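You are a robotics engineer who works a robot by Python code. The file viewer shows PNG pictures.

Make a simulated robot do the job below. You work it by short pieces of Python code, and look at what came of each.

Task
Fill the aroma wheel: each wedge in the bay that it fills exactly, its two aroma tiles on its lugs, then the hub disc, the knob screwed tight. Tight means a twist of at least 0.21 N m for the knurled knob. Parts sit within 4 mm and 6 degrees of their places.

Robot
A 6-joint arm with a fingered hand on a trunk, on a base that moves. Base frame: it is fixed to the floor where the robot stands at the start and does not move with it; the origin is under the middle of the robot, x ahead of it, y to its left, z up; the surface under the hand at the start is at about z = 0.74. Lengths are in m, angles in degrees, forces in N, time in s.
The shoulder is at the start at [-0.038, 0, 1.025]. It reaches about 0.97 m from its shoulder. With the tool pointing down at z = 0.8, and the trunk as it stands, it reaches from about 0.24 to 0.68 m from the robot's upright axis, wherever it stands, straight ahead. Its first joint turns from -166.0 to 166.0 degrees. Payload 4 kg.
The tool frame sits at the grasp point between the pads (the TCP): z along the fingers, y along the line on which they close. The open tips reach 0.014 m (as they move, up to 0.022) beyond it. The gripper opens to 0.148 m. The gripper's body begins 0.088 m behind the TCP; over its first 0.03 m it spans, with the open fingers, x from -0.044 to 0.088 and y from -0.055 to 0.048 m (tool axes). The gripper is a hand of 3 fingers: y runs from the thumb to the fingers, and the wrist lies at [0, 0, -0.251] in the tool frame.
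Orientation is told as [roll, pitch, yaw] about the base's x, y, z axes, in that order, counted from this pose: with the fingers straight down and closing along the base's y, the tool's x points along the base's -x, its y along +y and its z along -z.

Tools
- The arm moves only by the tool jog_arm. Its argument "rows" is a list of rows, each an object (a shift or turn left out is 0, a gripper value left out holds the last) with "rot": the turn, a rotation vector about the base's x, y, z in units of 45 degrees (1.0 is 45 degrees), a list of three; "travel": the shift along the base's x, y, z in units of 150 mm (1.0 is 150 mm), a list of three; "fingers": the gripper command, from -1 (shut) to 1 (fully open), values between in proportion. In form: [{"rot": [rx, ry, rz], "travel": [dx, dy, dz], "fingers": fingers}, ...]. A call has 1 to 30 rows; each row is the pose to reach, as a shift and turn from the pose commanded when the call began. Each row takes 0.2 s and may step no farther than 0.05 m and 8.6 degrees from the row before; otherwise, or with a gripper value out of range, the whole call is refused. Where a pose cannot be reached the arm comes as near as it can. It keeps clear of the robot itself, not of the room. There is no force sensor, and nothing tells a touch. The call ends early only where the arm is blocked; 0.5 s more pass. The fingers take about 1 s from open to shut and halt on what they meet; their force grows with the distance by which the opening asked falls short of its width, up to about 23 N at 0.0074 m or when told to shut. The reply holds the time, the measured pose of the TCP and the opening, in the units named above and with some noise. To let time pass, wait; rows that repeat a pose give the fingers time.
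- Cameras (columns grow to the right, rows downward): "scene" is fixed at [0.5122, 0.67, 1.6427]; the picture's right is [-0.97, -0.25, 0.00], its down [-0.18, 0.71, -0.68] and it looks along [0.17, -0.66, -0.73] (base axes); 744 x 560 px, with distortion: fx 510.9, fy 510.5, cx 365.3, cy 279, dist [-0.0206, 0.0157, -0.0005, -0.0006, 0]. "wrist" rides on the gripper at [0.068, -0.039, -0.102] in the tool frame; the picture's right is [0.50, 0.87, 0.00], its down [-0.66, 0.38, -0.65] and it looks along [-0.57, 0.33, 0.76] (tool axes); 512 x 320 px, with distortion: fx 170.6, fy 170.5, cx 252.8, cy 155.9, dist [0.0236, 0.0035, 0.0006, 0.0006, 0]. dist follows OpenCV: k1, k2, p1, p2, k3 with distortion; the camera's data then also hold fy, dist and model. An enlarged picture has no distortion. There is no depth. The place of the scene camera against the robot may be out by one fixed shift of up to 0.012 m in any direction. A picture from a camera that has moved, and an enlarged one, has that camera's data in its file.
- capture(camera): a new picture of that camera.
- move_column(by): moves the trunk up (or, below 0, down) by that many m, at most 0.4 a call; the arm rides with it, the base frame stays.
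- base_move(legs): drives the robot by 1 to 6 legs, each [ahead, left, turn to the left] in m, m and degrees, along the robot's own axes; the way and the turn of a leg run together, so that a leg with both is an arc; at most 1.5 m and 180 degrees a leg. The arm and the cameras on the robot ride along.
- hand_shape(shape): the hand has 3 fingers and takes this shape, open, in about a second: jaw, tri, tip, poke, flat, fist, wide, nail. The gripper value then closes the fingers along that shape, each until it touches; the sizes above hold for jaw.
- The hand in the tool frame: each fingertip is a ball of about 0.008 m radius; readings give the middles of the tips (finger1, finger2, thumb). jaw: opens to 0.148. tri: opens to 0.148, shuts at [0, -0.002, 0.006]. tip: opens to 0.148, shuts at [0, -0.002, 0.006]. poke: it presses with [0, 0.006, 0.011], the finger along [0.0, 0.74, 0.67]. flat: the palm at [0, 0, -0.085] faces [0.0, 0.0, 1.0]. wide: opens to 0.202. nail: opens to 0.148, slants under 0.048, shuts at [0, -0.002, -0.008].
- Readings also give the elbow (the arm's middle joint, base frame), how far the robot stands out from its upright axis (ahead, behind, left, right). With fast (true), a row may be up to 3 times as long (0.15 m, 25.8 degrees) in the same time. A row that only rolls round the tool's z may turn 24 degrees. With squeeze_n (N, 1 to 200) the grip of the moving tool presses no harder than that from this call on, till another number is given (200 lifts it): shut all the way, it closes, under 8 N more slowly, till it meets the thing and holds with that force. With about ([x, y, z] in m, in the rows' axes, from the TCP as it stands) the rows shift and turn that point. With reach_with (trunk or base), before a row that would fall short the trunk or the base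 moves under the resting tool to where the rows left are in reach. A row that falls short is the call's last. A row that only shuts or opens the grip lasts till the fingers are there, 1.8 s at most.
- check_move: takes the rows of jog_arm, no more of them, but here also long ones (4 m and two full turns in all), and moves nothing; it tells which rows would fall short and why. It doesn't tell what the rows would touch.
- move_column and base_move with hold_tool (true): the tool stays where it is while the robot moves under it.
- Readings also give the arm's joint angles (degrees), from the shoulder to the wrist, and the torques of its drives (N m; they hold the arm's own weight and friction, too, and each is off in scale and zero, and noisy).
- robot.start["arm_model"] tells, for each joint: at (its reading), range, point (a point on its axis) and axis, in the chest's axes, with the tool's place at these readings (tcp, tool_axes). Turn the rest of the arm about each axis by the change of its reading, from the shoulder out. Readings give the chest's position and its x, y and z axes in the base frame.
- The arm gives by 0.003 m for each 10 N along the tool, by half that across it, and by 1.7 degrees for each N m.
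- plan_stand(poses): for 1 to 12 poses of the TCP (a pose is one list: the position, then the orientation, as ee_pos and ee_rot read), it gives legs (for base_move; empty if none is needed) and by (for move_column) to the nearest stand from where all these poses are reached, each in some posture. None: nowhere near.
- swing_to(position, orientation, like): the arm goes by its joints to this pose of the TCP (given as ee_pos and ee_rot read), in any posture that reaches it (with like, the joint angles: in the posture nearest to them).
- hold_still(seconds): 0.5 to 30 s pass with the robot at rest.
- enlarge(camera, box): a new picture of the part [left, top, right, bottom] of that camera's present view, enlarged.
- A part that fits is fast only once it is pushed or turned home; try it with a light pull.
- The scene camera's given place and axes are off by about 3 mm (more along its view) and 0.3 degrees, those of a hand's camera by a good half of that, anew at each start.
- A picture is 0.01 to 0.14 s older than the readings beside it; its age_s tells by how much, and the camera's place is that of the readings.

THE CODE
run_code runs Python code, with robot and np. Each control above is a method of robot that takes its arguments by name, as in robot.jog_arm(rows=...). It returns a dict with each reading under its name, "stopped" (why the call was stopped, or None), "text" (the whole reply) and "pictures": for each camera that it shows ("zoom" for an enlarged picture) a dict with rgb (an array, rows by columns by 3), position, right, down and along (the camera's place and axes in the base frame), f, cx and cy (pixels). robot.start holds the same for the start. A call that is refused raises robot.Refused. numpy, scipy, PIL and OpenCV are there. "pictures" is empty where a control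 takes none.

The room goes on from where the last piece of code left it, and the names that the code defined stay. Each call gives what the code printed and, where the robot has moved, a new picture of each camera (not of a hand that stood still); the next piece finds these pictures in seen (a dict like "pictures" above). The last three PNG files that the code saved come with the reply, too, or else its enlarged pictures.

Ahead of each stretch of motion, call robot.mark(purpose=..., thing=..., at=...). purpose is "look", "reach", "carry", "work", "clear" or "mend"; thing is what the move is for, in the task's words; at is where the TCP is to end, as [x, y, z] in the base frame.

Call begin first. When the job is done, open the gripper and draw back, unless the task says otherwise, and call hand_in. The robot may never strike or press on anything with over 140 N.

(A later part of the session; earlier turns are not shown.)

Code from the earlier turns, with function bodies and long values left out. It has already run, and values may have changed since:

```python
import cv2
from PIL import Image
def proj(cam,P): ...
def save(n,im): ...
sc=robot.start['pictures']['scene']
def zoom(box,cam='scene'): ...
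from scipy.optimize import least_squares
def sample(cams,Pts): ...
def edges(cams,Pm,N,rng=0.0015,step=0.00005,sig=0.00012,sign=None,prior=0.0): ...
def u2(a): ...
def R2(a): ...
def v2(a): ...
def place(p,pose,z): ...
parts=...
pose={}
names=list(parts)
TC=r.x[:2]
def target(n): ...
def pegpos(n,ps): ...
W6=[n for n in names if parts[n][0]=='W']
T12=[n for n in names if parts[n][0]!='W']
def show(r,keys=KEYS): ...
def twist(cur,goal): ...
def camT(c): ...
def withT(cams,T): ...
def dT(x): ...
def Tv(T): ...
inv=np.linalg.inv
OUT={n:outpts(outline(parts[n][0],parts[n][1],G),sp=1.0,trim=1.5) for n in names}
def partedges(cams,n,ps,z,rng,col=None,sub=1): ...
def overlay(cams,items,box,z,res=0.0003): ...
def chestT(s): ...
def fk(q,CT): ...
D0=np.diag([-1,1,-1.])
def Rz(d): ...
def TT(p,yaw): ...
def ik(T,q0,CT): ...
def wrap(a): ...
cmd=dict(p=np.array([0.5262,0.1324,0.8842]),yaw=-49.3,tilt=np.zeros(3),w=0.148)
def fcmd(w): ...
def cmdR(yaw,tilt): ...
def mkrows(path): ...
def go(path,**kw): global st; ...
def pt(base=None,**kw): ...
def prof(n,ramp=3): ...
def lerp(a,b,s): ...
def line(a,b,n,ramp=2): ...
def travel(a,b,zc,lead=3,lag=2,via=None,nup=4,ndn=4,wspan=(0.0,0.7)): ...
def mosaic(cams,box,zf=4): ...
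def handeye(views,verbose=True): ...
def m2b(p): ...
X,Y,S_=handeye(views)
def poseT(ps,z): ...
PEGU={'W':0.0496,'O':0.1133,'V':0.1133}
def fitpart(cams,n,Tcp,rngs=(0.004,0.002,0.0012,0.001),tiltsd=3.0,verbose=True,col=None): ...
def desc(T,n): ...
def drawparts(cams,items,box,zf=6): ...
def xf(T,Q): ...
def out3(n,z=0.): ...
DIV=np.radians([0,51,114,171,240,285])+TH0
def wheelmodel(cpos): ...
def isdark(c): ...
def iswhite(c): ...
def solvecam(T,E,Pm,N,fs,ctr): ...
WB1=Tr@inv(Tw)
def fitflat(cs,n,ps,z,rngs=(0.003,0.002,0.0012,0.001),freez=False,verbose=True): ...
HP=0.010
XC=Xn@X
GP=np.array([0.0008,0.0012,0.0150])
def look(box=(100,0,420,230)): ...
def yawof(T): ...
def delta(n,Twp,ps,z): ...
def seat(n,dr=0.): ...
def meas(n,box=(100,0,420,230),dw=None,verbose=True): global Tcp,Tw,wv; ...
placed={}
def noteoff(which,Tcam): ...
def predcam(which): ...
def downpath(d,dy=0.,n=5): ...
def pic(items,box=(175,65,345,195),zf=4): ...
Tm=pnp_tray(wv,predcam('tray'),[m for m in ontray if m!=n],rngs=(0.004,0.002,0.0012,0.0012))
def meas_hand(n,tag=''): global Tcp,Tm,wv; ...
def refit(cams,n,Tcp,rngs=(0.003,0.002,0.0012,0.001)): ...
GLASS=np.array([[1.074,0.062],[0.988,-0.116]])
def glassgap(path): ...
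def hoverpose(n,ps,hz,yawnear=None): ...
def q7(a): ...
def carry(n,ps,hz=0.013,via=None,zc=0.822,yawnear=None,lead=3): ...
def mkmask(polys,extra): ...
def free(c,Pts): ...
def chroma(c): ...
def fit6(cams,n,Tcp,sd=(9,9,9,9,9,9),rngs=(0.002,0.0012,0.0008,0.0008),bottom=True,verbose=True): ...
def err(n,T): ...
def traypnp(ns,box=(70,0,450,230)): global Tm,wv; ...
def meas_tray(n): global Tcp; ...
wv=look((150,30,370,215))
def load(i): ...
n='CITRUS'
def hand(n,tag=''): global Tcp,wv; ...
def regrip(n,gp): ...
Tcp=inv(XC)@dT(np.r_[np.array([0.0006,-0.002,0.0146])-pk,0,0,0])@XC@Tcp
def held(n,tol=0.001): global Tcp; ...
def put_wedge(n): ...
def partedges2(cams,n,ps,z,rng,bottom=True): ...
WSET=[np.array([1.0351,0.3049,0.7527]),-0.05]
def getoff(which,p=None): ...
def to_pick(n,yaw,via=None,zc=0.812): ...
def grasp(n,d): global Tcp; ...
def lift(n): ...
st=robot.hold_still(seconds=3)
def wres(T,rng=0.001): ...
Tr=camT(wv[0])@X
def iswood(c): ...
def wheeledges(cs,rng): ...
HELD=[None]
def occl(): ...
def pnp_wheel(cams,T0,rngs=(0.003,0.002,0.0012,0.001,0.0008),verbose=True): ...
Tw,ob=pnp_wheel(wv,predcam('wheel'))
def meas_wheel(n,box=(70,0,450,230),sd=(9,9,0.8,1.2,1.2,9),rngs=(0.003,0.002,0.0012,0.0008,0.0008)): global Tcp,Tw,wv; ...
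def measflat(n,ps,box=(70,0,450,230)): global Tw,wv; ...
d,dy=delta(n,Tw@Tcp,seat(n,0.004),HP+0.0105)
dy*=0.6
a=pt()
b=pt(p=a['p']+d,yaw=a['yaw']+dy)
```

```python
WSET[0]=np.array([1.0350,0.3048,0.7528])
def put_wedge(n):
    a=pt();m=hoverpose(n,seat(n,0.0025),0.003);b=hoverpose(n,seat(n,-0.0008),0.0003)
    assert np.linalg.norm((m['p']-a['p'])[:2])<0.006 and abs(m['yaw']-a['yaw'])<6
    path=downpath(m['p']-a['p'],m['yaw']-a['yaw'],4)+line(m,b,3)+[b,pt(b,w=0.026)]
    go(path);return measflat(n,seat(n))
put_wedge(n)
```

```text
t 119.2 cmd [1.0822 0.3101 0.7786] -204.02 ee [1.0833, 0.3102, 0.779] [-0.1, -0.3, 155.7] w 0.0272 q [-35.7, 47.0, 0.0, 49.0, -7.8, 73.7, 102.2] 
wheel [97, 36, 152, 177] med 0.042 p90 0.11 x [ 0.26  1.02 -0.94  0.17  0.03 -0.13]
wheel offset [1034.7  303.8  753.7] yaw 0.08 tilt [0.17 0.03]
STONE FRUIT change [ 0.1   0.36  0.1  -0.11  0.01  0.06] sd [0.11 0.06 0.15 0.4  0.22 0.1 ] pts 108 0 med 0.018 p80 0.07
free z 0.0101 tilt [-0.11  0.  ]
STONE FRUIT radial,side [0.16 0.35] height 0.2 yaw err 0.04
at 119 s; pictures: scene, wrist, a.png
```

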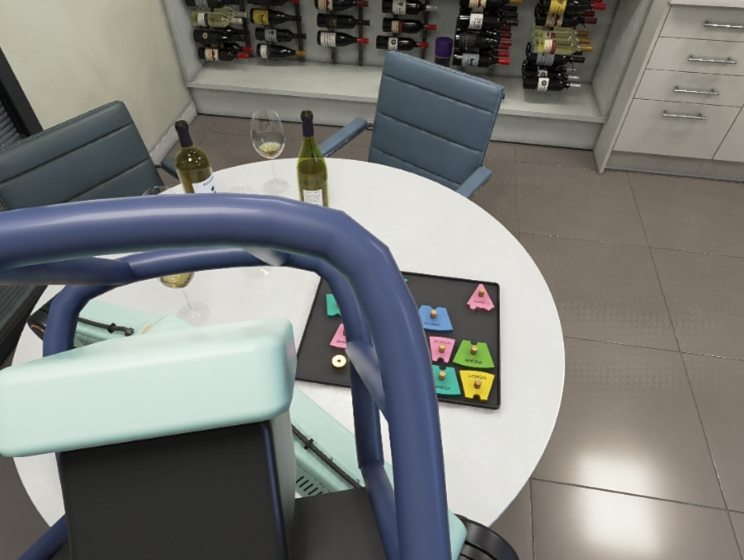

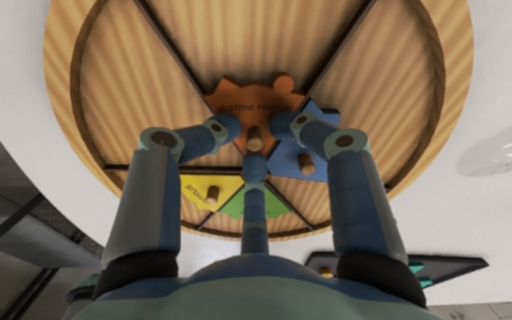

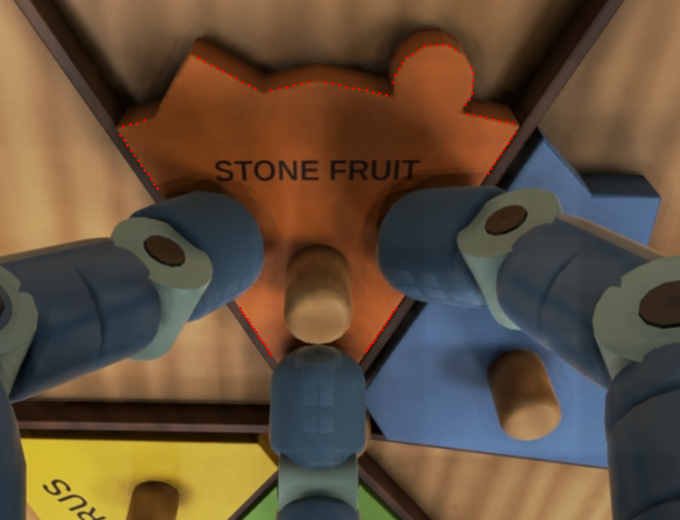

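```python
GP[:]=[0.0009,0.0,0.0146];ZG=0.7690
def grasp(n,d):
    global Tcp
    assert np.linalg.norm(d[:2])<0.005
    T=XC@inv(dT(np.r_[d,0,0,0])@Tm)@Tm@Tcp;pk=xf(T,np.array([PEGU[parts[n][0]],0,0]))
    Tcp=inv(XC)@dT(np.r_[np.array([0.001,-0.0005,0.0148])-pk,0,0,0])@T
    path=downpath(d,0,5);go(path+[pt(path[-1],w=0.0)],squeeze_n=7);print(st['fingertips'])
    im=hand(n,'shut');save('a.png',im)
    pk=xf(XC@Tcp,np.array([PEGU[parts[n][0]],0,0]))
    return np.linalg.norm(pk[:2]-[0.001,-0.0005])<0.002 and pk[2]<0.0165 and 0.0075<st['grip_width']<0.0135 and np.median(abs(fit6.last[1]))<0.12
def lift(n):
    o,_=getoff('wheel');robot.mark(purpose='carry',thing=n+(' wedge' if parts[n][0]=='W' else ' tile'),at=(np.r_[pegpos(n,seat(n)),0.025]+o).tolist())
    a=pt();go(line(a,pt(p=a['p']+[0,0,0.005]),4))
    if not held(n,0.0012): return False
    a=pt();go(line(a,pt(p=a['p']+[0,0,0.037]),6,3));return held(n,0.0012)
n='FLORAL';d=to_pick(n,-235.,via=(0.80,0.10));assert grasp(n,d);assert lift(n)
```

```text
rows 24 glass gap 0.057 q7 57
t 124.4 cmd [ 0.4459 -0.1551  0.795 ] -235.0 ee [0.4465, -0.155, 0.7932] [-0.1, 0.1, 125.1] w 0.03 q [41.6, 39.7, 0.0, 62.0, 9.3, 68.7, 51.4] 
n 313 med 0.05
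tray offset [-4.6 -7.9  3. ] yaw -0.17 tilt [ 0.06 -0.11]
FLORAL change [-0.18 -0.02  0.    0.   -0.   -0.01] sd [0.07 0.03 0.01 0.01 0.01 0.07] pts 127 0 med 0.022 p80 0.05
to grasp [ -1.8  -1.5 -26. ]
t 127.1 cmd [ 0.4441 -0.1566  0.769 ] -235.0 ee [0.4442, -0.1561, 0.7692] [0.0, 0.1, 125.1] w 0.0096 q [41.4, 41.3, 0.0, 63.2, 9.4, 65.9, 51.0] 
[[0.0057, 0.0038, 0.0061], [-0.0121, 0.0067, 0.0064], [0.0, -0.0158, 0.0063]]
FLORAL change [ 6.84  0.06 -1.35  1.35  0.49  0.97] sd [0.28 0.21 0.38 0.48 0.69 0.39] pts 138 69 med 0.042 p80 0.1
shut tool (array([-0.0049, -0.0039,  0.0162]), 'yaw', np.float64(-150.69), 'tilt', array([1.54, 0.26]))
Traceback (most recent call last):
  File "code71", line 16, in <module>
    n='FLORAL';d=to_pick(n,-235.,via=(0.80,0.10));assert grasp(n,d);assert lift(n)
                                                         ~~~~~^^^^^
AssertionError
at 127 s; pictures: scene, wrist, a.png
```

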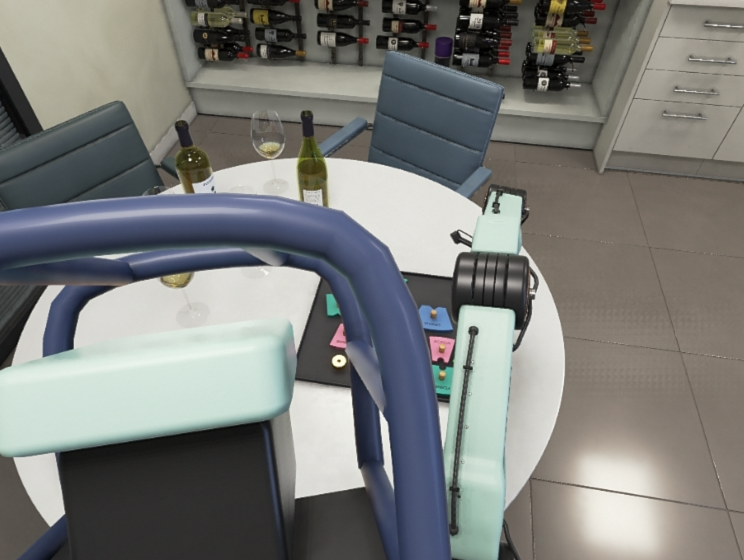

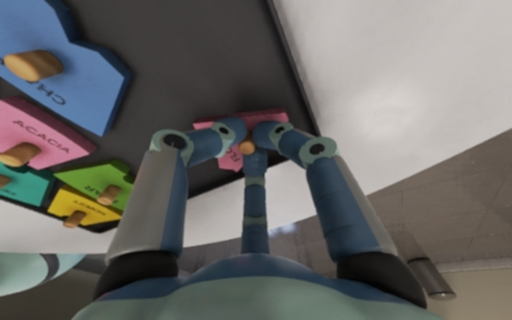

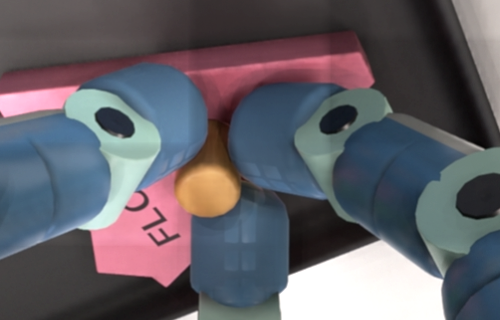

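```python
d,pk=regrip(n,[0.0007,0.0003,0.0152]);print(d,pk)
robot.mark(purpose='mend',thing='FLORAL wedge',at=(cmd['p']+d).tolist())
a=pt(w=0.030);b=pt(a,p=a['p']+d*[1,1,0]);c=pt(b,w=0.0075)
go([a]+line(a,b,3)+[b,c],squeeze_n=200);print(st['fingertips'])
Tcp=inv(XC)@dT(np.r_[np.array([0.0007,0.0003,0.0152])-pk,0,0,0])@XC@Tcp
ims=[hand(n,'shut')]
st=robot.hold_still(seconds=1.5);print(st['grip_width'],st['fingertips']);ims.append(hand(n,'+1.5s'));save('a.png',np.hstack(ims))
```

```text
[ 0.00019899  0.00702418 -0.00095218] [-0.00493973 -0.0038919   0.01615218]
t 130.0 cmd [ 0.4443 -0.1496  0.769 ] -235.0 ee [0.4438, -0.1492, 0.7682] [0.0, 0.1, 125.1] w 0.021 q [41.4, 40.1, 0.0, 65.7, 9.5, 64.7, 50.9] 
[[0.009, 0.0045, 0.0024], [-0.009, 0.0058, 0.0023], [0.0004, -0.0122, 0.0029]]
FLORAL change [ 1.15 -0.84  0.27  0.78  0.79  1.71] sd [0.25 0.19 0.39 0.45 0.68 0.35] pts 146 69 med 0.026 p80 0.05
shut tool (array([ 0.0001, -0.001 ,  0.015 ]), 'yaw', np.float64(-152.43), 'tilt', array([ 2.6 , -0.06]))
0.021 [[0.009, 0.0045, 0.0024], [-0.009, 0.0058, 0.0023], [0.0004, -0.0122, 0.0029]]
FLORAL change [ 0.12 -0.01 -0.09  0.2   0.05  0.14] sd [0.25 0.18 0.38 0.45 0.66 0.34] pts 146 69 med 0.026 p80 0.05
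+1.5s tool (array([ 0.    , -0.0011,  0.0151]), 'yaw', np.float64(-152.57), 'tilt', array([ 2.8 , -0.02]))
at 132 s; pictures: scene, wrist, a.png
```

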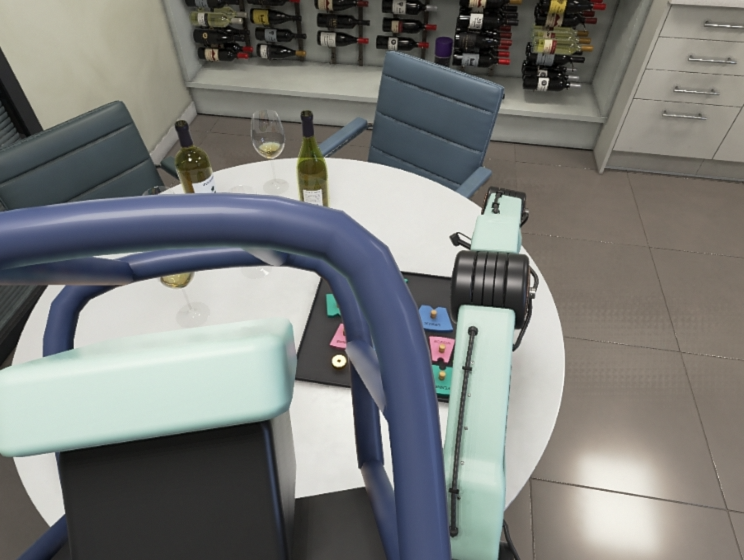

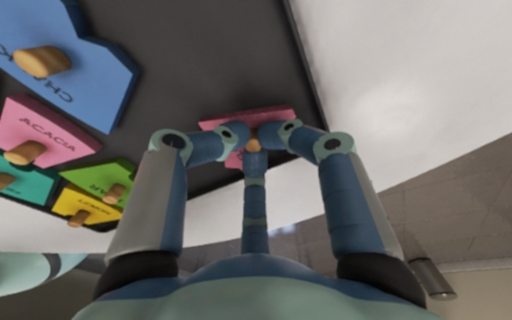

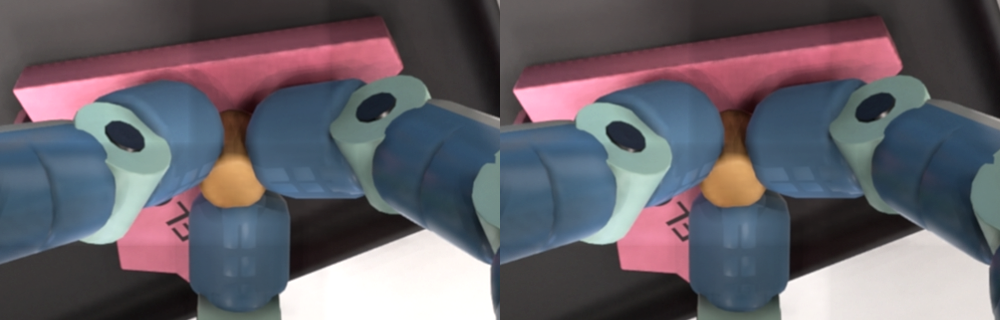

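```python
a=pt();go(line(a,pt(p=a['p']+[0,0,0.005]),4));print(st['fingertips'])
ims=[ims[-1],hand(n,'up5')];save('a.png',np.hstack(ims))
```

```text
t 132.5 cmd [ 0.4443 -0.1496  0.774 ] -235.0 ee [0.4435, -0.1496, 0.7734] [0.0, 0.1, 125.1] w 0.0206 q [41.4, 39.9, 0.0, 65.2, 9.5, 65.4, 50.9] 
[[0.009, 0.0045, 0.0024], [-0.0106, 0.0053, 0.003], [0.0003, -0.0128, 0.0035]]
FLORAL change [-0.28 -0.03  0.23  0.24  0.26 -0.82] sd [0.25 0.19 0.4  0.48 0.7  0.36] pts 146 69 med 0.026 p80 0.05
up5 tool (array([ 0.0003, -0.001 ,  0.0148]), 'yaw', np.float64(-151.76), 'tilt', array([ 3.13, -0.14]))
at 133 s; pictures: scene, wrist, a.png
```

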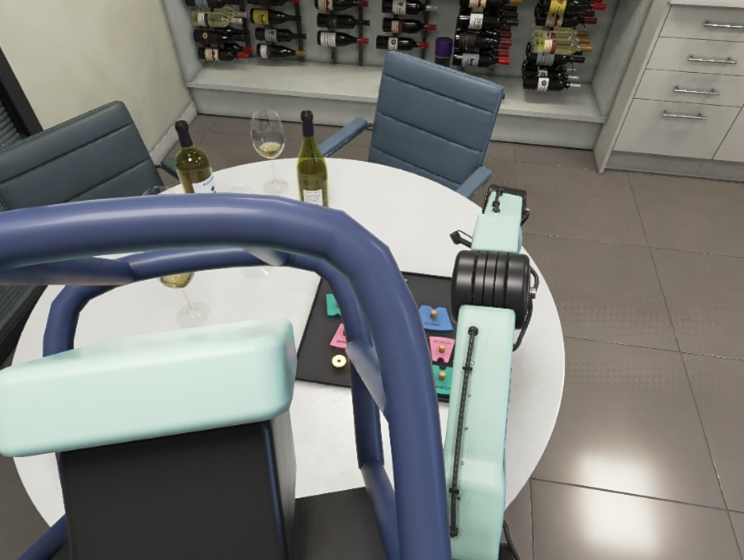

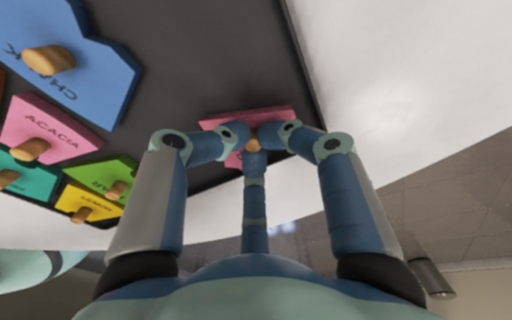

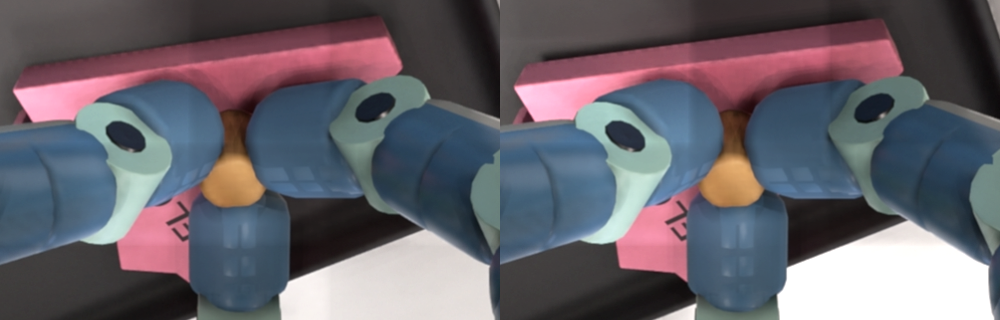

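```python
robot.mark(purpose='carry',thing='FLORAL wedge',at=[1.013,0.260,0.778])
a=pt();go(line(a,pt(p=a['p']+[0,0,0.037]),7,3));print(st['fingertips']);assert held(n,0.0012)
carry(n,seat(n,0.004),lead=1,yawnear=-87);meas_wheel(n)
```

```text
t 134.4 cmd [ 0.4443 -0.1496  0.811 ] -235.0 ee [0.4459, -0.1507, 0.8129] [0.0, 0.1, 125.1] w 0.0206 q [41.9, 37.9, 0.0, 62.6, 9.3, 70.0, 51.2] 
[[0.009, 0.0045, 0.0024], [-0.0106, 0.0053, 0.003], [0.0003, -0.0128, 0.0035]]
FLORAL change [-0.06  0.02  0.07 -0.25  0.13 -0.1 ] sd [0.29 0.18 0.46 0.52 0.68 0.36] pts 146 69 med 0.019 p80 0.21
check tool (array([ 0.0003, -0.0009,  0.0148]), 'yaw', np.float64(-151.66), 'tilt', array([ 2.98, -0.38]))
rows 25 glass gap 0.074 q7 -23
t 139.7 cmd [1.0127 0.2567 0.7905] -88.29 ee [1.012, 0.2572, 0.7926] [0.0, -0.1, -88.3] w 0.0197 q [-29.4, 35.1, 0.0, 68.3, -7.1, 65.3, -19.3] 
FLORAL change [ 0.06 -0.31 -0.41  0.1  -0.07  0.32] sd [0.23 0.16 0.34 0.4  0.6  0.31] pts 149 69 med 0.02 p80 0.04
wheel [73, 67, 136, 119] med 0.043 p90 0.09 x [-1.03 -0.52  0.7  -0.03  0.03  0.14]
wheel offset [1036.   305.3  752.1] yaw -0.19 tilt [-0.03  0.03]
tilt [ 0.34 -2.99] tool [ 0.0004 -0.0012  0.0152]
FLORAL radial,side [ 4.53 -0.36] height 13.21 yaw err 0.5
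at 140 s; pictures: scene, wrist, a.png
```

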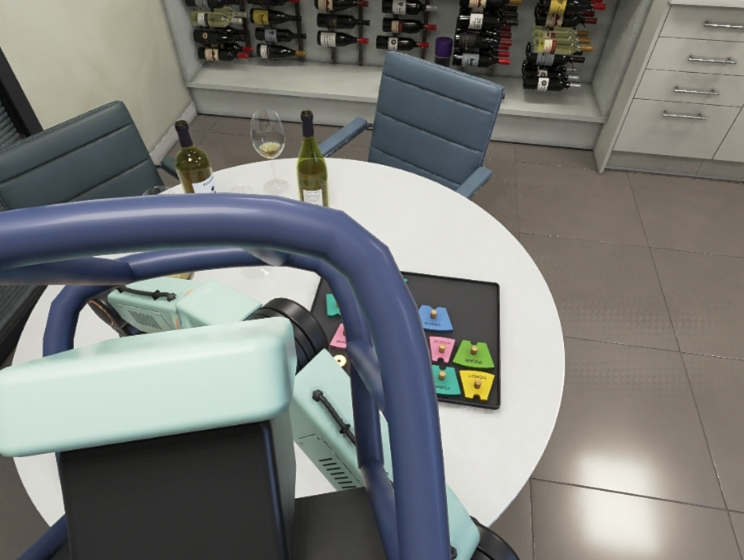

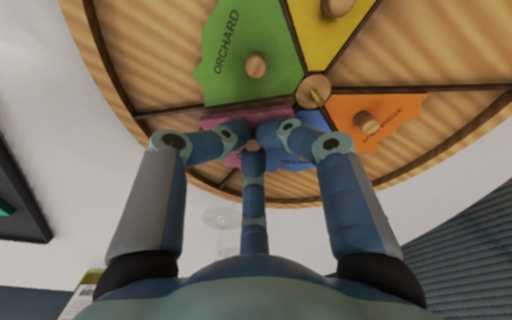

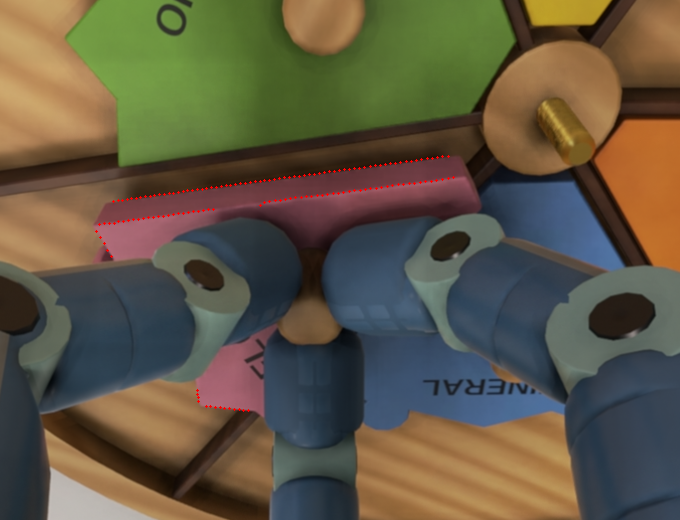

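```python
def hoverpose(n,ps,hz,yawnear=None):
    o,oy=getoff('wheel');T=XC@Tcp;ux=D0@T[:3,0];y=np.degrees(ps[2]-np.arctan2(ux[1],ux[0]))
    pk=xf(T,np.array([PEGU[parts[n][0]],0,-HP/2]));p=np.r_[pegpos(n,ps),HP/2+hz]-Rz(y)@D0@pk
    ref=cmd['yaw'] if yawnear is None else yawnear
    return pt(p=p+o,yaw=ref+wrap(y+oy-ref))
def put_wedge(n,hz=0.0003):
    a=pt();m=hoverpose(n,seat(n,0.003),0.0035);b=hoverpose(n,seat(n,-0.001),hz)
    assert np.linalg.norm((m['p']-a['p'])[:2])<0.006 and abs(m['yaw']-a['yaw'])<6
    path=downpath(m['p']-a['p'],m['yaw']-a['yaw'],4)+line(m,b,3)+[b,pt(b,w=0.028)]
    go(path);return measflat(n,seat(n))
put_wedge(n,0.0006)
```

```text
t 142.6 cmd [1.0142 0.2609 0.7786] -88.65 ee [1.0137, 0.261, 0.78] [0.0, -0.1, -88.8] w 0.0265 q [-29.6, 35.9, 0.0, 68.9, -7.2, 63.9, -18.4] 
wheel [71, 60, 78, 124] med 0.025 p90 0.08 x [-0.91 -1.49  0.65 -0.04  0.01 -0.01]
wheel offset [1035.9  306.3  752.1] yaw -0.04 tilt [-0.04  0.01]
FLORAL change [ 0.31 -1.42  0.56 -0.17  0.06  0.05] sd [0.3  0.46 0.74 0.76 1.22 0.67] pts 74 0 med 0.023 p80 0.05
free z 0.0106 tilt [0.13 0.12]
FLORAL radial,side [ 0.46 -1.24] height 0.2 yaw err 0.05
at 143 s; pictures: scene, wrist, a.png
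```

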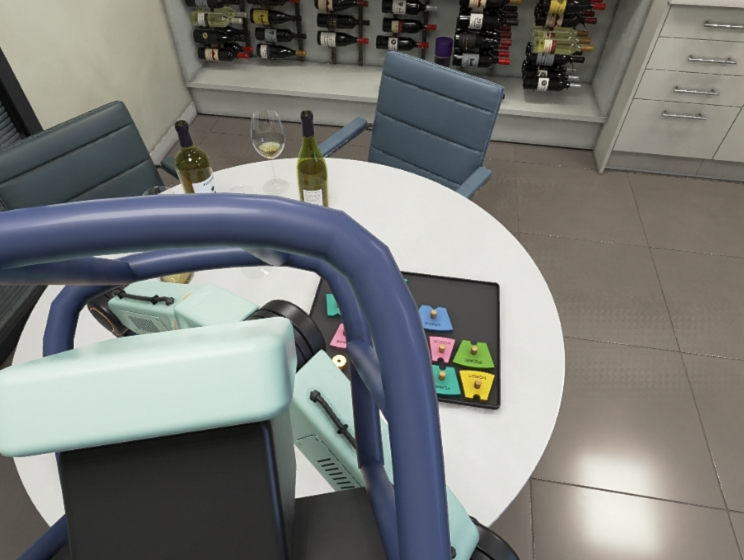

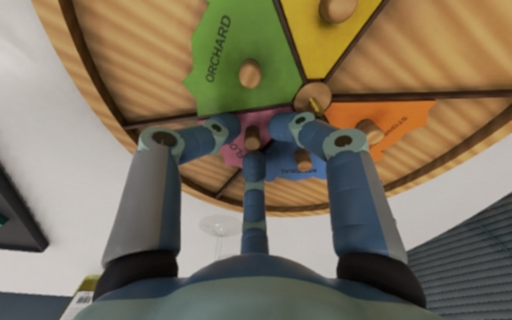

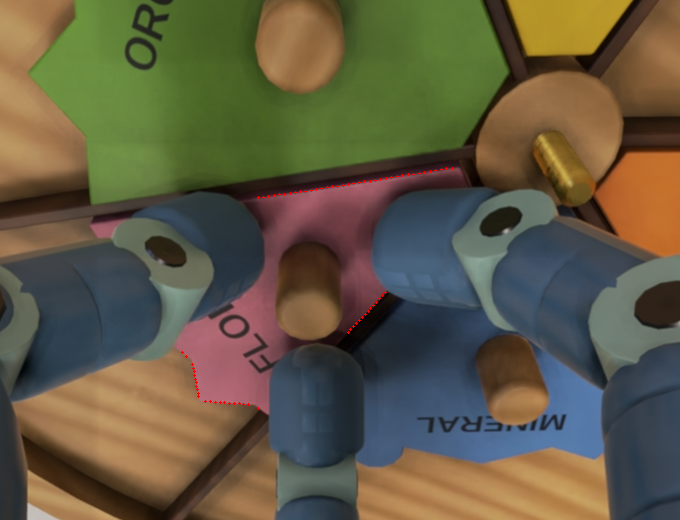

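```python
GP[:]=[0.0007,0.0,0.0146];ZG=0.7692
TSET=np.array([-0.0036,-0.0067,0.0027])
def grasp(n,d,ws=(0.020,0.015,0.011,0.007),sq=200):
    global Tcp
    assert np.linalg.norm(d[:2])<0.005
    T=XC@inv(dT(np.r_[d,0,0,0])@Tm)@Tm@Tcp;pk=xf(T,np.array([PEGU[parts[n][0]],0,0]))
    Tcp=inv(XC)@dT(np.r_[np.array([0.001,-0.0005,0.0148])-pk,0,0,0])@T
    path=downpath(d,0,5);go(path+[pt(path[-1],w=w) for w in ws],squeeze_n=sq);print(st['fingertips'])
    im=hand(n,'shut');save('a.png',im)
    pk=xf(XC@Tcp,np.array([PEGU[parts[n][0]],0,0]))
    return np.linalg.norm(pk[:2]-[0.0007,-0.0003])<0.002 and pk[2]<0.0165 and np.median(abs(fit6.last[1]))<0.12
n='HERBAL';d=to_pick(n,-175.,via=(0.82,0.09));assert grasp(n,d);ims=[np.array(Image.open('a.png'))]
robot.mark(purpose='carry',thing='HERBAL wedge',at=[1.057,0.349,0.778])
a=pt();go(line(a,pt(p=a['p']+[0,0,0.005]),4));print(st['fingertips']);ims.append(hand(n,'up5'));save('a.png',np.hstack(ims))
```

```text
rows 19 glass gap 0.076 q7 15
t 146.7 cmd [ 0.6594 -0.1322  0.7952] -175.0 ee [0.659, -0.1334, 0.7963] [-0.2, 0.1, -174.8] w 0.0297 q [21.9, 41.3, 0.0, 54.3, 5.2, 72.4, 12.5] 
n 413 med 0.087
tray offset [-1.7 -6.2  1.6] yaw -0.23 tilt [ 0.45 -0.28]
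HERBAL change [-0.01 -0.02  0.    0.    0.    0.03] sd [0.05 0.04 0.01 0.01 0.01 0.08] pts 133 0 med 0.07 p80 0.18
to grasp [  1.3   0.6 -26. ]
t 149.5 cmd [ 0.6607 -0.1316  0.7692] -175.0 ee [0.6594, -0.132, 0.7697] [-0.1, 0.2, -174.8] w 0.0178 q [21.5, 42.4, 0.0, 56.7, 5.2, 68.9, 12.6] 
[[0.0096, 0.0053, 0.0037], [-0.0091, 0.0051, 0.0026], [0.0, -0.0132, 0.0037]]
HERBAL change [ 4.31 -5.59 -5.48  0.53 -0.28 -2.7 ] sd [0.44 0.14 0.49 1.05 0.75 0.51] pts 109 67 med 0.053 p80 0.17
shut tool (array([-0.0046,  0.0038,  0.0202]), 'yaw', np.float64(93.0), 'tilt', array([ 0.71, -0.21]))
Traceback (most recent call last):
  File "code76", line 12, in <module>
    n='HERBAL';d=to_pick(n,-175.,via=(0.82,0.09));assert grasp(n,d);ims=[np.array(Image.open('a.png'))]
                                                         ~~~~~^^^^^
AssertionError
at 150 s; pictures: scene, wrist, a.png
```

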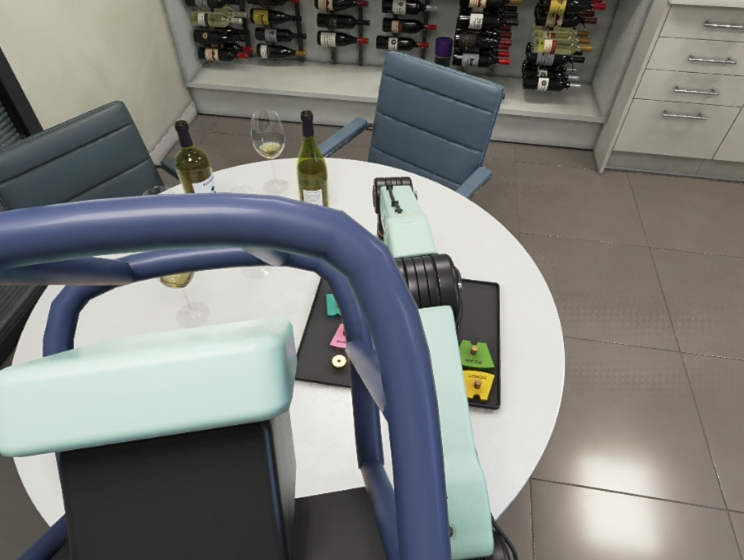

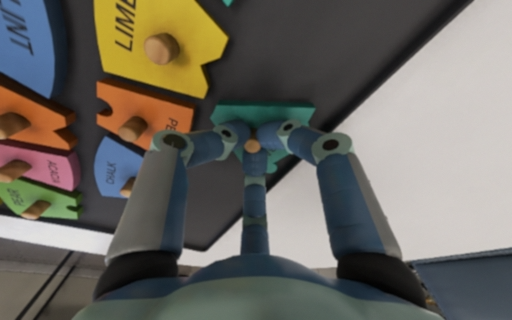

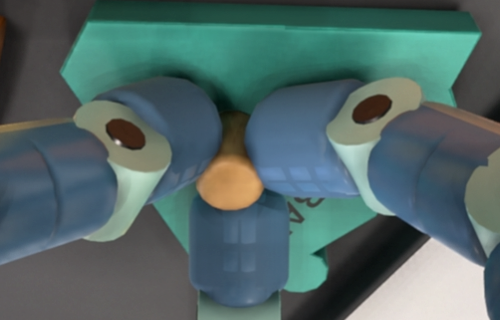

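```python
def fit2(cams,n,T0,zsd=1.0,verbose=True):
    best=None
    for dx,dy_ in ((0,0),(0.002,0),(-0.002,0),(0,0.002),(0,-0.002)):
        try:
            T=fit6(cams,n,T0@dT([dx,dy_,0,0,0,0]),sd=(9,9,.01,.01,.01,9),rngs=(0.003,0.002,0.0012),verbose=False)
            T=fit6(cams,n,T,sd=(9,9,zsd,2,2,9),rngs=(0.0015,0.001,0.0008,0.0008),verbose=False)
        except Exception as e: continue
        s=(abs(fit6.last[1])<0.15).sum()
        if best is None or s>best[0]+3: best=(s,T,fit6.last)
        if (dx,dy_)==(0,0) and s>0.88*len(fit6.last[1]) and s>110: break
    fit6.last=best[2];u=np.array([PEGU[parts[n][0]],0,0]);D=inv(T0)@best[1]
    if verbose: print(n,'change mm',((xf(D,u)-u)*1000).round(2),'deg',np.degrees(Tv(D)[3:]).round(2),'good',best[0],'of',len(best[2][1]))
    return best[1]
def hand(n,tag=''):
    global wv,Tcp
    wv=look((150,30,370,215));Tcp=fit2(wv,n,Tcp);print(tag,'tool',desc(XC@Tcp,n))
    return np.clip(mosaic(wv,[195,100,320,180],4)[0]*1.3,0,255).astype(np.uint8)
M=Rz(91.)@np.diag([1,-1,-1.]);Tt=np.eye(4);Tt[:3,:3]=M;Tt[:3,3]=np.array([0.0,-0.001,0.0146])-M@[0.0496,0,0];Tcp=inv(XC)@Tt
ims=[hand(n,'shut')]
robot.mark(purpose='carry',thing='HERBAL wedge',at=[1.057,0.349,0.778])
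a=pt();go(line(a,pt(p=a['p']+[0,0,0.005]),4));print(st['fingertips']);ims.append(hand(n,'up5'));save('a.png',np.hstack(ims))
```

```text
HERBAL change mm [0.48 1.03 0.67] deg [-1.28 -0.5  -2.45] good 166 of 185
shut tool (array([ 0.001 , -0.0005,  0.0139]), 'yaw', np.float64(93.45), 'tilt', array([0.45, 1.3 ]))
t 150.4 cmd [ 0.6607 -0.1316  0.7742] -175.0 ee [0.6609, -0.1317, 0.7743] [0.0, 0.1, -174.7] w 0.0178 q [21.6, 42.3, 0.0, 56.1, 5.2, 69.6, 12.6] 
[[0.0096, 0.0053, 0.0037], [-0.0091, 0.0051, 0.0026], [0.0, -0.0132, 0.0037]]
HERBAL change mm [-0.1   0.03  0.09] deg [ 0.15 -0.16  0.09] good 165 of 185
up5 tool (array([ 0.0011, -0.0006,  0.0138]), 'yaw', np.float64(93.35), 'tilt', array([0.61, 1.15]))
at 150 s; pictures: scene, wrist, a.png
```

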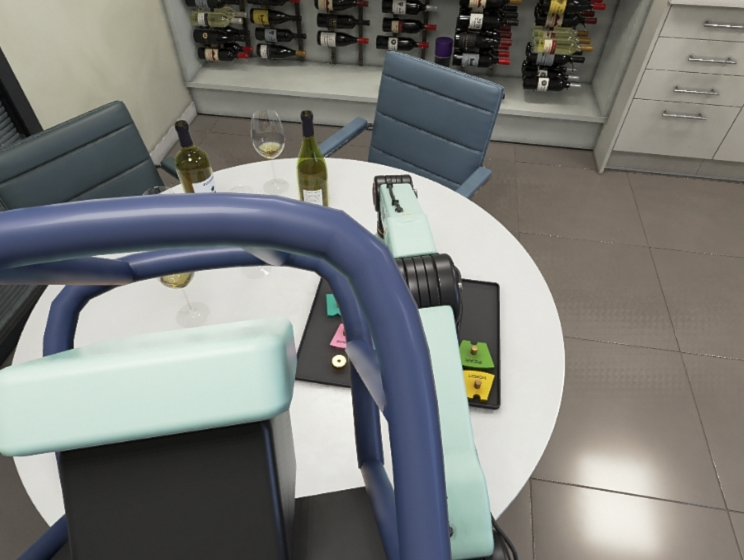

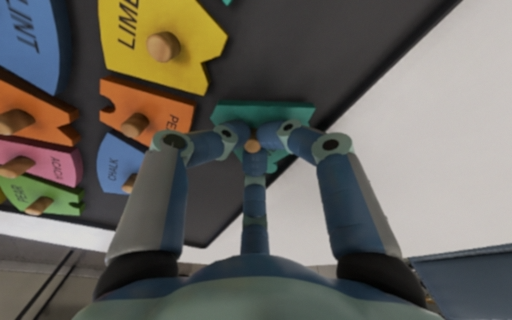

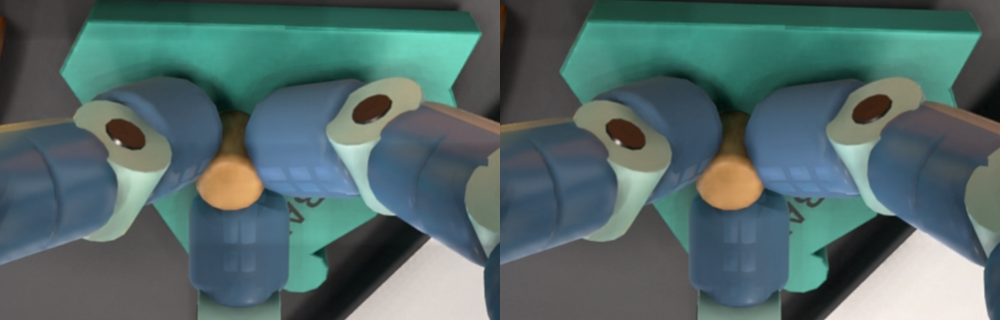

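```python
def meas_wheel(n,box=(70,0,450,230)):
    global wv,Tw,Tcp
    HELD[0]=n;wv=look(box);Tcp=fit2(wv,n,Tcp,0.7);q=fit6.last
    assert (abs(q[1])<0.15).sum()>60,'part not found in the hand'
    Tw,_=pnp_wheel(wv,predcam('wheel'));noteoff('wheel',Tw)
    print('tilt',desc(Tw@Tcp,n)[4],'tool',desc(XC@Tcp,n)[0]);pic([xf(Tcp,q[0])]);err(n,Tw@Tcp)
a=pt();go(line(a,pt(p=a['p']+[0,0,0.037]),6,3));assert held(n,0.0012)
carry(n,seat(n,0.004),lead=1,yawnear=-27,via=(0.85,0.12));meas_wheel(n)
```

```text
t 151.9 cmd [ 0.6607 -0.1316  0.8112] -175.0 ee [0.6585, -0.1308, 0.8104] [-0.1, 0.1, -174.8] w 0.0177 q [21.9, 40.4, 0.0, 53.7, 5.1, 73.9, 12.7] 
HERBAL change mm [ 0.15  0.06 -0.13] deg [-0.71  0.45 -0.42] good 162 of 183
check tool (array([ 0.0011, -0.0004,  0.014 ]), 'yaw', np.float64(93.78), 'tilt', array([0.12, 1.84]))
rows 26 glass gap 0.088 q7 -79
t 157.4 cmd [1.0601 0.3528 0.7898] -22.89 ee [1.0601, 0.3529, 0.7892] [0.3, 0.0, -22.8] w 0.018 q [-39.2, 39.6, 0.0, 62.5, -8.6, 67.8, -74.7] 
HERBAL change mm [ 0.08 -0.23  0.03] deg [ 0.17 -0.11 -2.05] good 170 of 183
wheel [71, 67, 70, 35] med 0.036 p90 0.08 x [ 0.37  0.26 -1.33  0.18 -0.12  0.09]
wheel offset [1034.7  304.6  754.1] yaw -0.14 tilt [ 0.18 -0.12]
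tilt [-0.25 -1.76] tool [ 0.0009 -0.0004  0.0139]
HERBAL radial,side [ 4.45 -0.28] height 11.7 yaw err -1.96
at 157 s; pictures: scene, wrist, a.png
```

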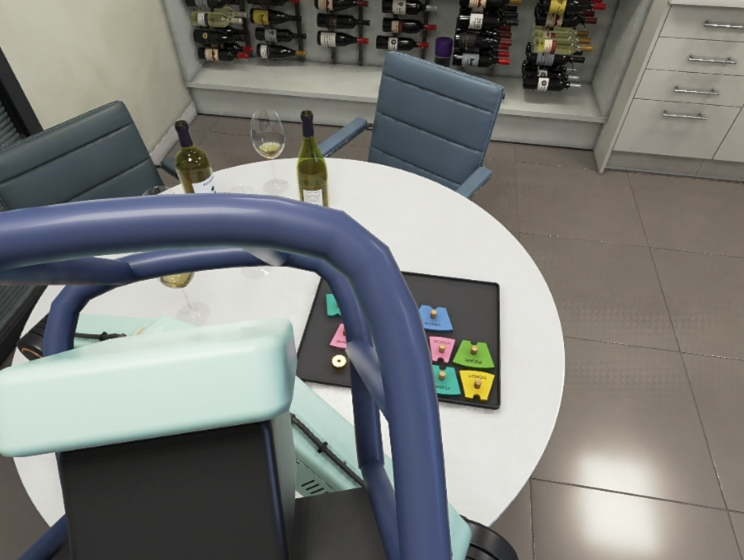

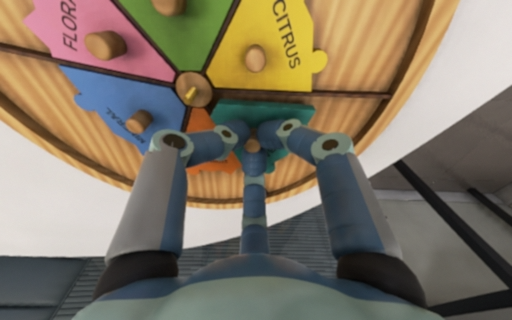

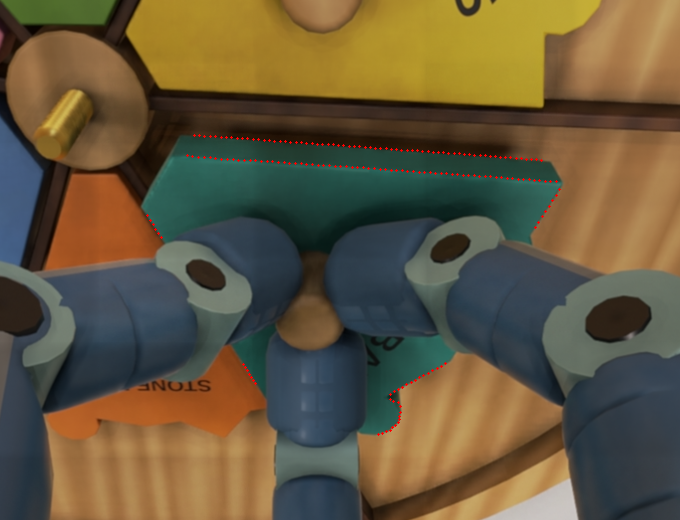

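```python
put_wedge(n,0.0005)
def remeasure(ms,update=True):
    for m in ms:
        try:
            T=fit6(wv,m,inv(Tw)@poseT(placed[m],HP+0.0002),sd=(9,9,.01,.01,.01,9),bottom=False,verbose=False);k=(abs(fit6.last[1])<0.15).sum()
        except Exception as e: print(m,'not seen');continue
        print(k,end=' ');err(m,Tw@T)
        if update and k>100: placed[m]=np.r_[(Tw@T)[:2,3],np.radians(yawof(Tw@T))]
remeasure(W6)
```

```text
t 159.9 cmd [1.0576 0.3483 0.7772] -20.84 ee [1.0577, 0.3472, 0.7773] [0.2, -0.1, -21.1] w 0.0252 q [-38.5, 40.2, 0.0, 63.3, -8.5, 66.4, -77.0] 
wheel [66, 58, 37, 35] med 0.036 p90 0.09 x [ 1.8  -0.98 -1.04  0.13 -0.09 -0.07]
wheel offset [1033.2  305.8  753.8] yaw 0.02 tilt [ 0.13 -0.09]
HERBAL change [ 0.15 -0.01  0.56  0.18  0.13  0.08] sd [0.33 0.22 0.3  0.8  0.8  0.47] pts 100 0 med 0.031 p80 0.06
free z 0.0106 tilt [-0.04  0.22]
HERBAL radial,side [ 0.29 -0.18] height 0.2 yaw err 0.06
100 FLORAL radial,side [ 0.01 -0.99] height 0.2 yaw err 0.22
78 STONE FRUIT radial,side [-1.01  0.78] height 0.2 yaw err 0.3
124 CITRUS radial,side [1.16 0.79] height 0.2 yaw err -0.31
95 HERBAL radial,side [ 0.29 -0.18] height 0.2 yaw err 0.06
48 ORCHARD radial,side [-0.64 -0.7 ] height 0.2 yaw err 0.02
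113 MINERAL radial,side [-0.44 -0.7 ] height 0.2 yaw err -0.03
at 160 s; pictures: scene, wrist, a.png
```

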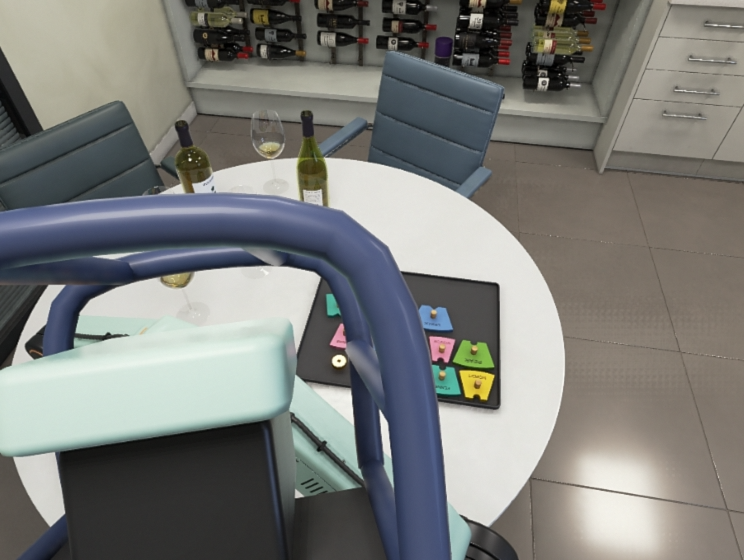

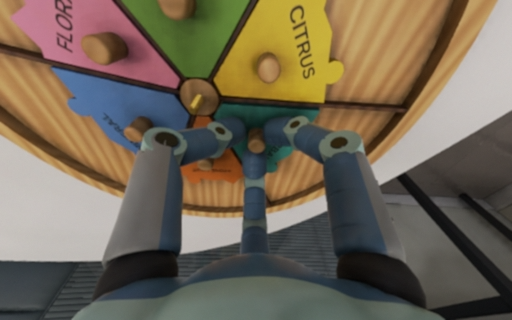

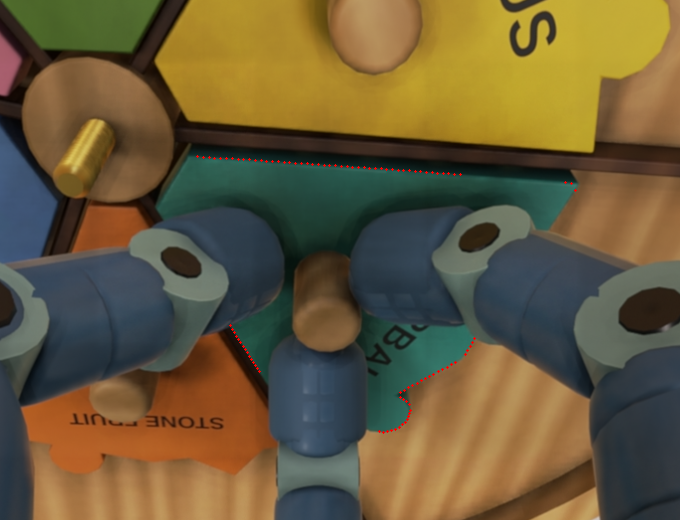

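```python
TCb=TC+[-0.004,-0.006]
print('now phi',np.degrees(np.arctan2(*(np.array([0.4444,0.4703])-TCb)[::-1])),np.linalg.norm(np.array([0.4444,0.4703])-TCb))
PH2=115.0;sh2=TCb+0.672*v2(np.radians(PH2))
def azq(p): return np.degrees(np.arctan2(p[1]-sh2[1],p[0]-sh2[0]))
pk_t={m:pegpos(m,pose[m])+TSET[:2] for m in T12};pk_w={m:pegpos(m,seat(m))+WSET[0][:2] for m in names}
def fclear(p,yaw,others):
    g=9
    for fa in (30,150,270):
        u=v2(np.radians(yaw+fa))
        for o in others:
            d=o-p;r=np.clip(d@u,0.022,0.041);g=min(g,np.linalg.norm(d-r*u)-0.0064-0.0075)
    return g
opts={}
for m in T12:
    th=np.degrees(pose[m][2]);dth=wrap(np.degrees(target(m)[2])-th);L=[]
    for rel in range(0,360,10):
        for k in (-1,0,1):
            yp=wrap(th+rel-210)+360*k;yl=yp+dth
            qa,qb=azq(pk_t[m])-yp-90,azq(pk_w[m])-yl-90
            if max(abs(qa),abs(qb))>145: continue
            cl=fclear(pk_w[m],yl,[pk_w[o] for o in names if o!=m]);ct=fclear(pk_t[m],yp,[pk_t[o] for o in T12 if o!=m])
            gg=glassgap([dict(p=np.r_[pk_w[m],0],yaw=yl)])
            if cl<0.002 or ct<0.002 or gg<0.02: continue
            pen=0.5*min(abs(rel-180),abs(wrap(rel))+60)
            L.append((yp,yl,rel,pen,round(cl*1000)))
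    opts[m]=L
    print(m,round(np.linalg.norm(pk_t[m]-sh2),3),round(np.linalg.norm(pk_w[m]-sh2),3),round(dth),[l[2] for l in L])
import itertools,random
def cost(order):
    cur=[(0.,-21.-15.5,[])]
    for m in order:
        nx=[]
        for yp,yl,rel,pen,cl in opts[m]:
            c,_,h=min(((c+max(0,abs(yp-y)-70)+0.15*abs(yp-y)+pen,y,h) for c,y,h in cur),key=lambda t:t[0]);nx.append((c,yl,h+[(m,yp,yl,rel,cl)]))
        cur=nx
    return min(cur,key=lambda t:t[0])
random.seed(1);best=list(T12);bc=cost(best)
for it in range(1500):
    o=list(best);i,j=random.sample(range(12),2);o.insert(j,o.pop(i));c=cost(o)
    if c[0]<=bc[0]: best,bc=o,c
PLAN=bc[2];print(bc[0]);[print(p[0],round(p[1]),round(p[2]),p[3],p[4]) for p in PLAN]
```

```text
now phi 129.7298260074087 0.6410981253160062
JASMINE 0.575 0.585 160 [170, 220, 230, 240, 250, 260, 270, 280, 290]
APRICOT 0.568 0.622 -76 [0, 10, 20, 30, 60, 300, 340, 350]
LIME 0.651 0.433 43 [0, 10, 20, 30, 40, 50, 60, 170, 180, 210, 220, 230, 240, 250, 260, 270, 280, 290, 300, 330, 340, 350]
THYME 0.653 0.515 164 [0, 10, 20, 30, 40, 50, 60, 70, 80, 90, 100, 110, 120, 130, 140, 150, 160, 350]
QUINCE 0.485 0.487 -71 [90, 100, 110, 120, 130, 140, 150, 180, 190, 200, 210, 220, 230, 240, 250, 260]
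CHALK 0.652 0.656 -133 [0, 10, 20, 30, 40, 50, 60, 70, 350]
ACACIA 0.568 0.542 -43 [90, 100, 110, 120, 130, 140, 210, 220, 230, 240, 250]
PEACH 0.641 0.648 79 [0, 10, 20, 60, 70, 80, 90, 100, 110, 120, 130, 140, 180, 190, 200, 210, 220, 230, 240, 340, 350]
LEMON 0.517 0.462 -166 [210, 220, 230, 240]
FENNEL 0.504 0.576 -47 [0, 10, 20, 30, 40, 50, 60, 270, 280, 290, 300, 330, 340, 350]
PEAR 0.59 0.439 74 [0, 10, 20, 30, 40, 50, 140, 150, 160, 170, 180, 190, 200, 210, 220, 230, 240, 250, 260, 270, 280, 290, 300, 310, 320, 330, 340, 350]
FLINT 0.558 0.63 10 []
Traceback (most recent call last):
  File "code80", line 37, in <module>
    random.seed(1);best=list(T12);bc=cost(best)
                                     ~~~~^^^^^^
  File "code80", line 36, in cost
    return min(cur,key=lambda t:t[0])
ValueError: min() iterable argument is empty
at 160 s; pictures: none, as the robot has not moved
```

```python
gz=zoom([120,215,244,335]) 
im=sc['rgb'][215:340,125:235].copy();im=cv2.resize(im,None,fx=5,fy=5,interpolation=cv2.INTER_CUBIC)
for z,r in ((0.74,0.038),(0.875,0.043),(0.97,0.033)):
    for uv in proj(sc,np.array([1.077,0.069,z])+r*u2(np.radians(np.arange(0,360,6.)))): cv2.circle(im,(int((uv[0]-125+.5)*5),int((uv[1]-215+.5)*5)),1,(255,0,0),-1)
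save('a.png',im)
GLASS[0]=[1.074,0.064]
def glassgap(path):
    g=9
    for a in path:
        cam=a['p'][:2]+0.09*v2(np.radians(a['yaw']+210))
        g=min(g,(np.linalg.norm(GLASS-cam,axis=1)-0.03-0.045).min(),(np.linalg.norm(GLASS-a['p'][:2],axis=1)-0.06-0.045).min())
    return g
for m in T12:
    th=np.degrees(pose[m][2]);dth=wrap(np.degrees(target(m)[2])-th);L=[]
    for rel in range(0,360,10):
        for k in (-1,0,1):
            yp=wrap(th+rel-210)+360*k;yl=yp+dth
            if max(abs(azq(pk_t[m])-yp-90),abs(azq(pk_w[m])-yl-90))>148: continue
            cl=fclear(pk_w[m],yl,[pk_w[o] for o in names if o!=m]);ct=fclear(pk_t[m],yp,[pk_t[o] for o in T12 if o!=m])
            if cl<0.002 or ct<0.002 or glassgap([dict(p=np.r_[pk_w[m],0],yaw=yl)])<0.025: continue
            L.append((yp,yl,rel,0.5*min(abs(rel-180),abs(wrap(rel))+40),round(cl*1000)))
    opts[m]=L
random.seed(1);best=list(T12);bc=cost(best)
for it in range(1500):
    o=list(best);i,j=random.sample(range(12),2);o.insert(j,o.pop(i));c=cost(o)
    if c[0]<=bc[0]: best,bc=o,c
PLAN=bc[2];print(bc[0]);[print(p[0],round(p[1]),round(p[2]),p[3],p[4]) for p in PLAN]
```

```text
208.94669360243145
APRICOT -105 -181 10 11
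FENNEL -115 -162 0 14
PEACH -115 -36 180 2
ACACIA -85 -128 210 5
CHALK -115 -248 0 16
JASMINE -305 -145 170 4
FLINT -115 -105 180 8
QUINCE -115 -186 180 6
THYME -185 -21 110 19
LEMON -85 -251 210 8
LIME -295 -252 180 6
PEAR -295 -221 180 10
at 160 s; pictures: a.png
```

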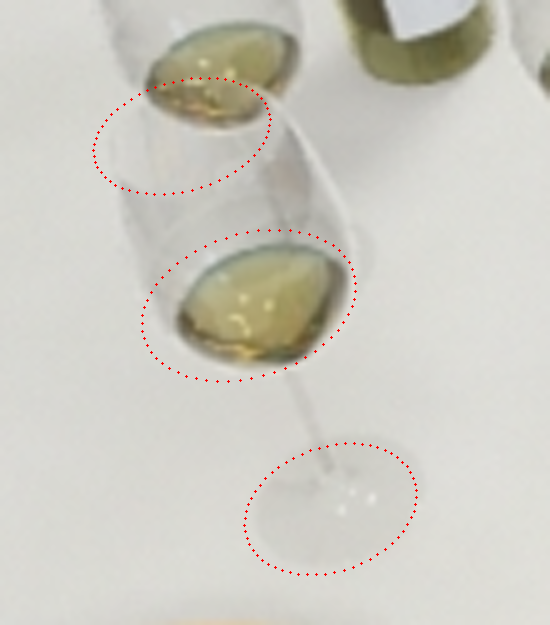

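```python
n,yp,yl,rel,_=PLAN[0]
cur=np.array([0.4444,0.4703,-49.3]);goal=np.r_[TCb+0.645*v2(np.radians(PH2)),PH2-180];dh=goal[2]-cur[2]
ph_=pk_t[n];pre=cur[:2]+R2(np.radians(-dh))@(ph_-goal[:2])
robot.mark(purpose='reach',thing='APRICOT tile',at=[*ph_,0.769])
path=travel(pt(),pt(p=[*pre,0.84],yaw=yp-dh,w=0.028),0.84,lead=3,lag=0,nup=6,via=(0.82,0.17));print(glassgap(path))
go(path)
leg=twist(cur,goal);print(goal,leg)
st=robot.base_move(legs=[leg]);show(st)
```

```text
0.13675171574376793
t 164.3 cmd [ 0.5785 -0.0566  0.84  ] -89.41 ee [0.5787, -0.0548, 0.8389] [0.1, 0.2, -89.3] w 0.029 q [27.9, 22.4, 0.0, 82.9, 7.1, 63.4, -80.5] 
[  0.58158079   0.56182115 -65.        ] [-0.002481529926403729, 0.165406568615493, -15.700000000000003]
time 166.6
ee_pos [0.566, 0.0182, 0.8392]
ee_rot [0.2, 0.3, -104.9]
grip_width 0.029
joint angles [27.8, 22.5, 0.0, 83.0, 7.0, 63.3, -80.4]
robot x, y, heading [0.5815, 0.5576, -64.9]
chest position [0.5574, 0.6095, 0.9307]
chest axes [[0.4121, -0.8828, -0.2255], [0.9061, 0.4231, -0.0002], [0.0956, -0.2043, 0.9742]]
stands out [0.548, 0.317, 0.353, 0.299]
elbow [0.5885, 0.3415, 1.2111]
trunk travel left (down, up) [-0.078, 0.239]
stopped None
at 167 s; pictures: scene, wrist
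```

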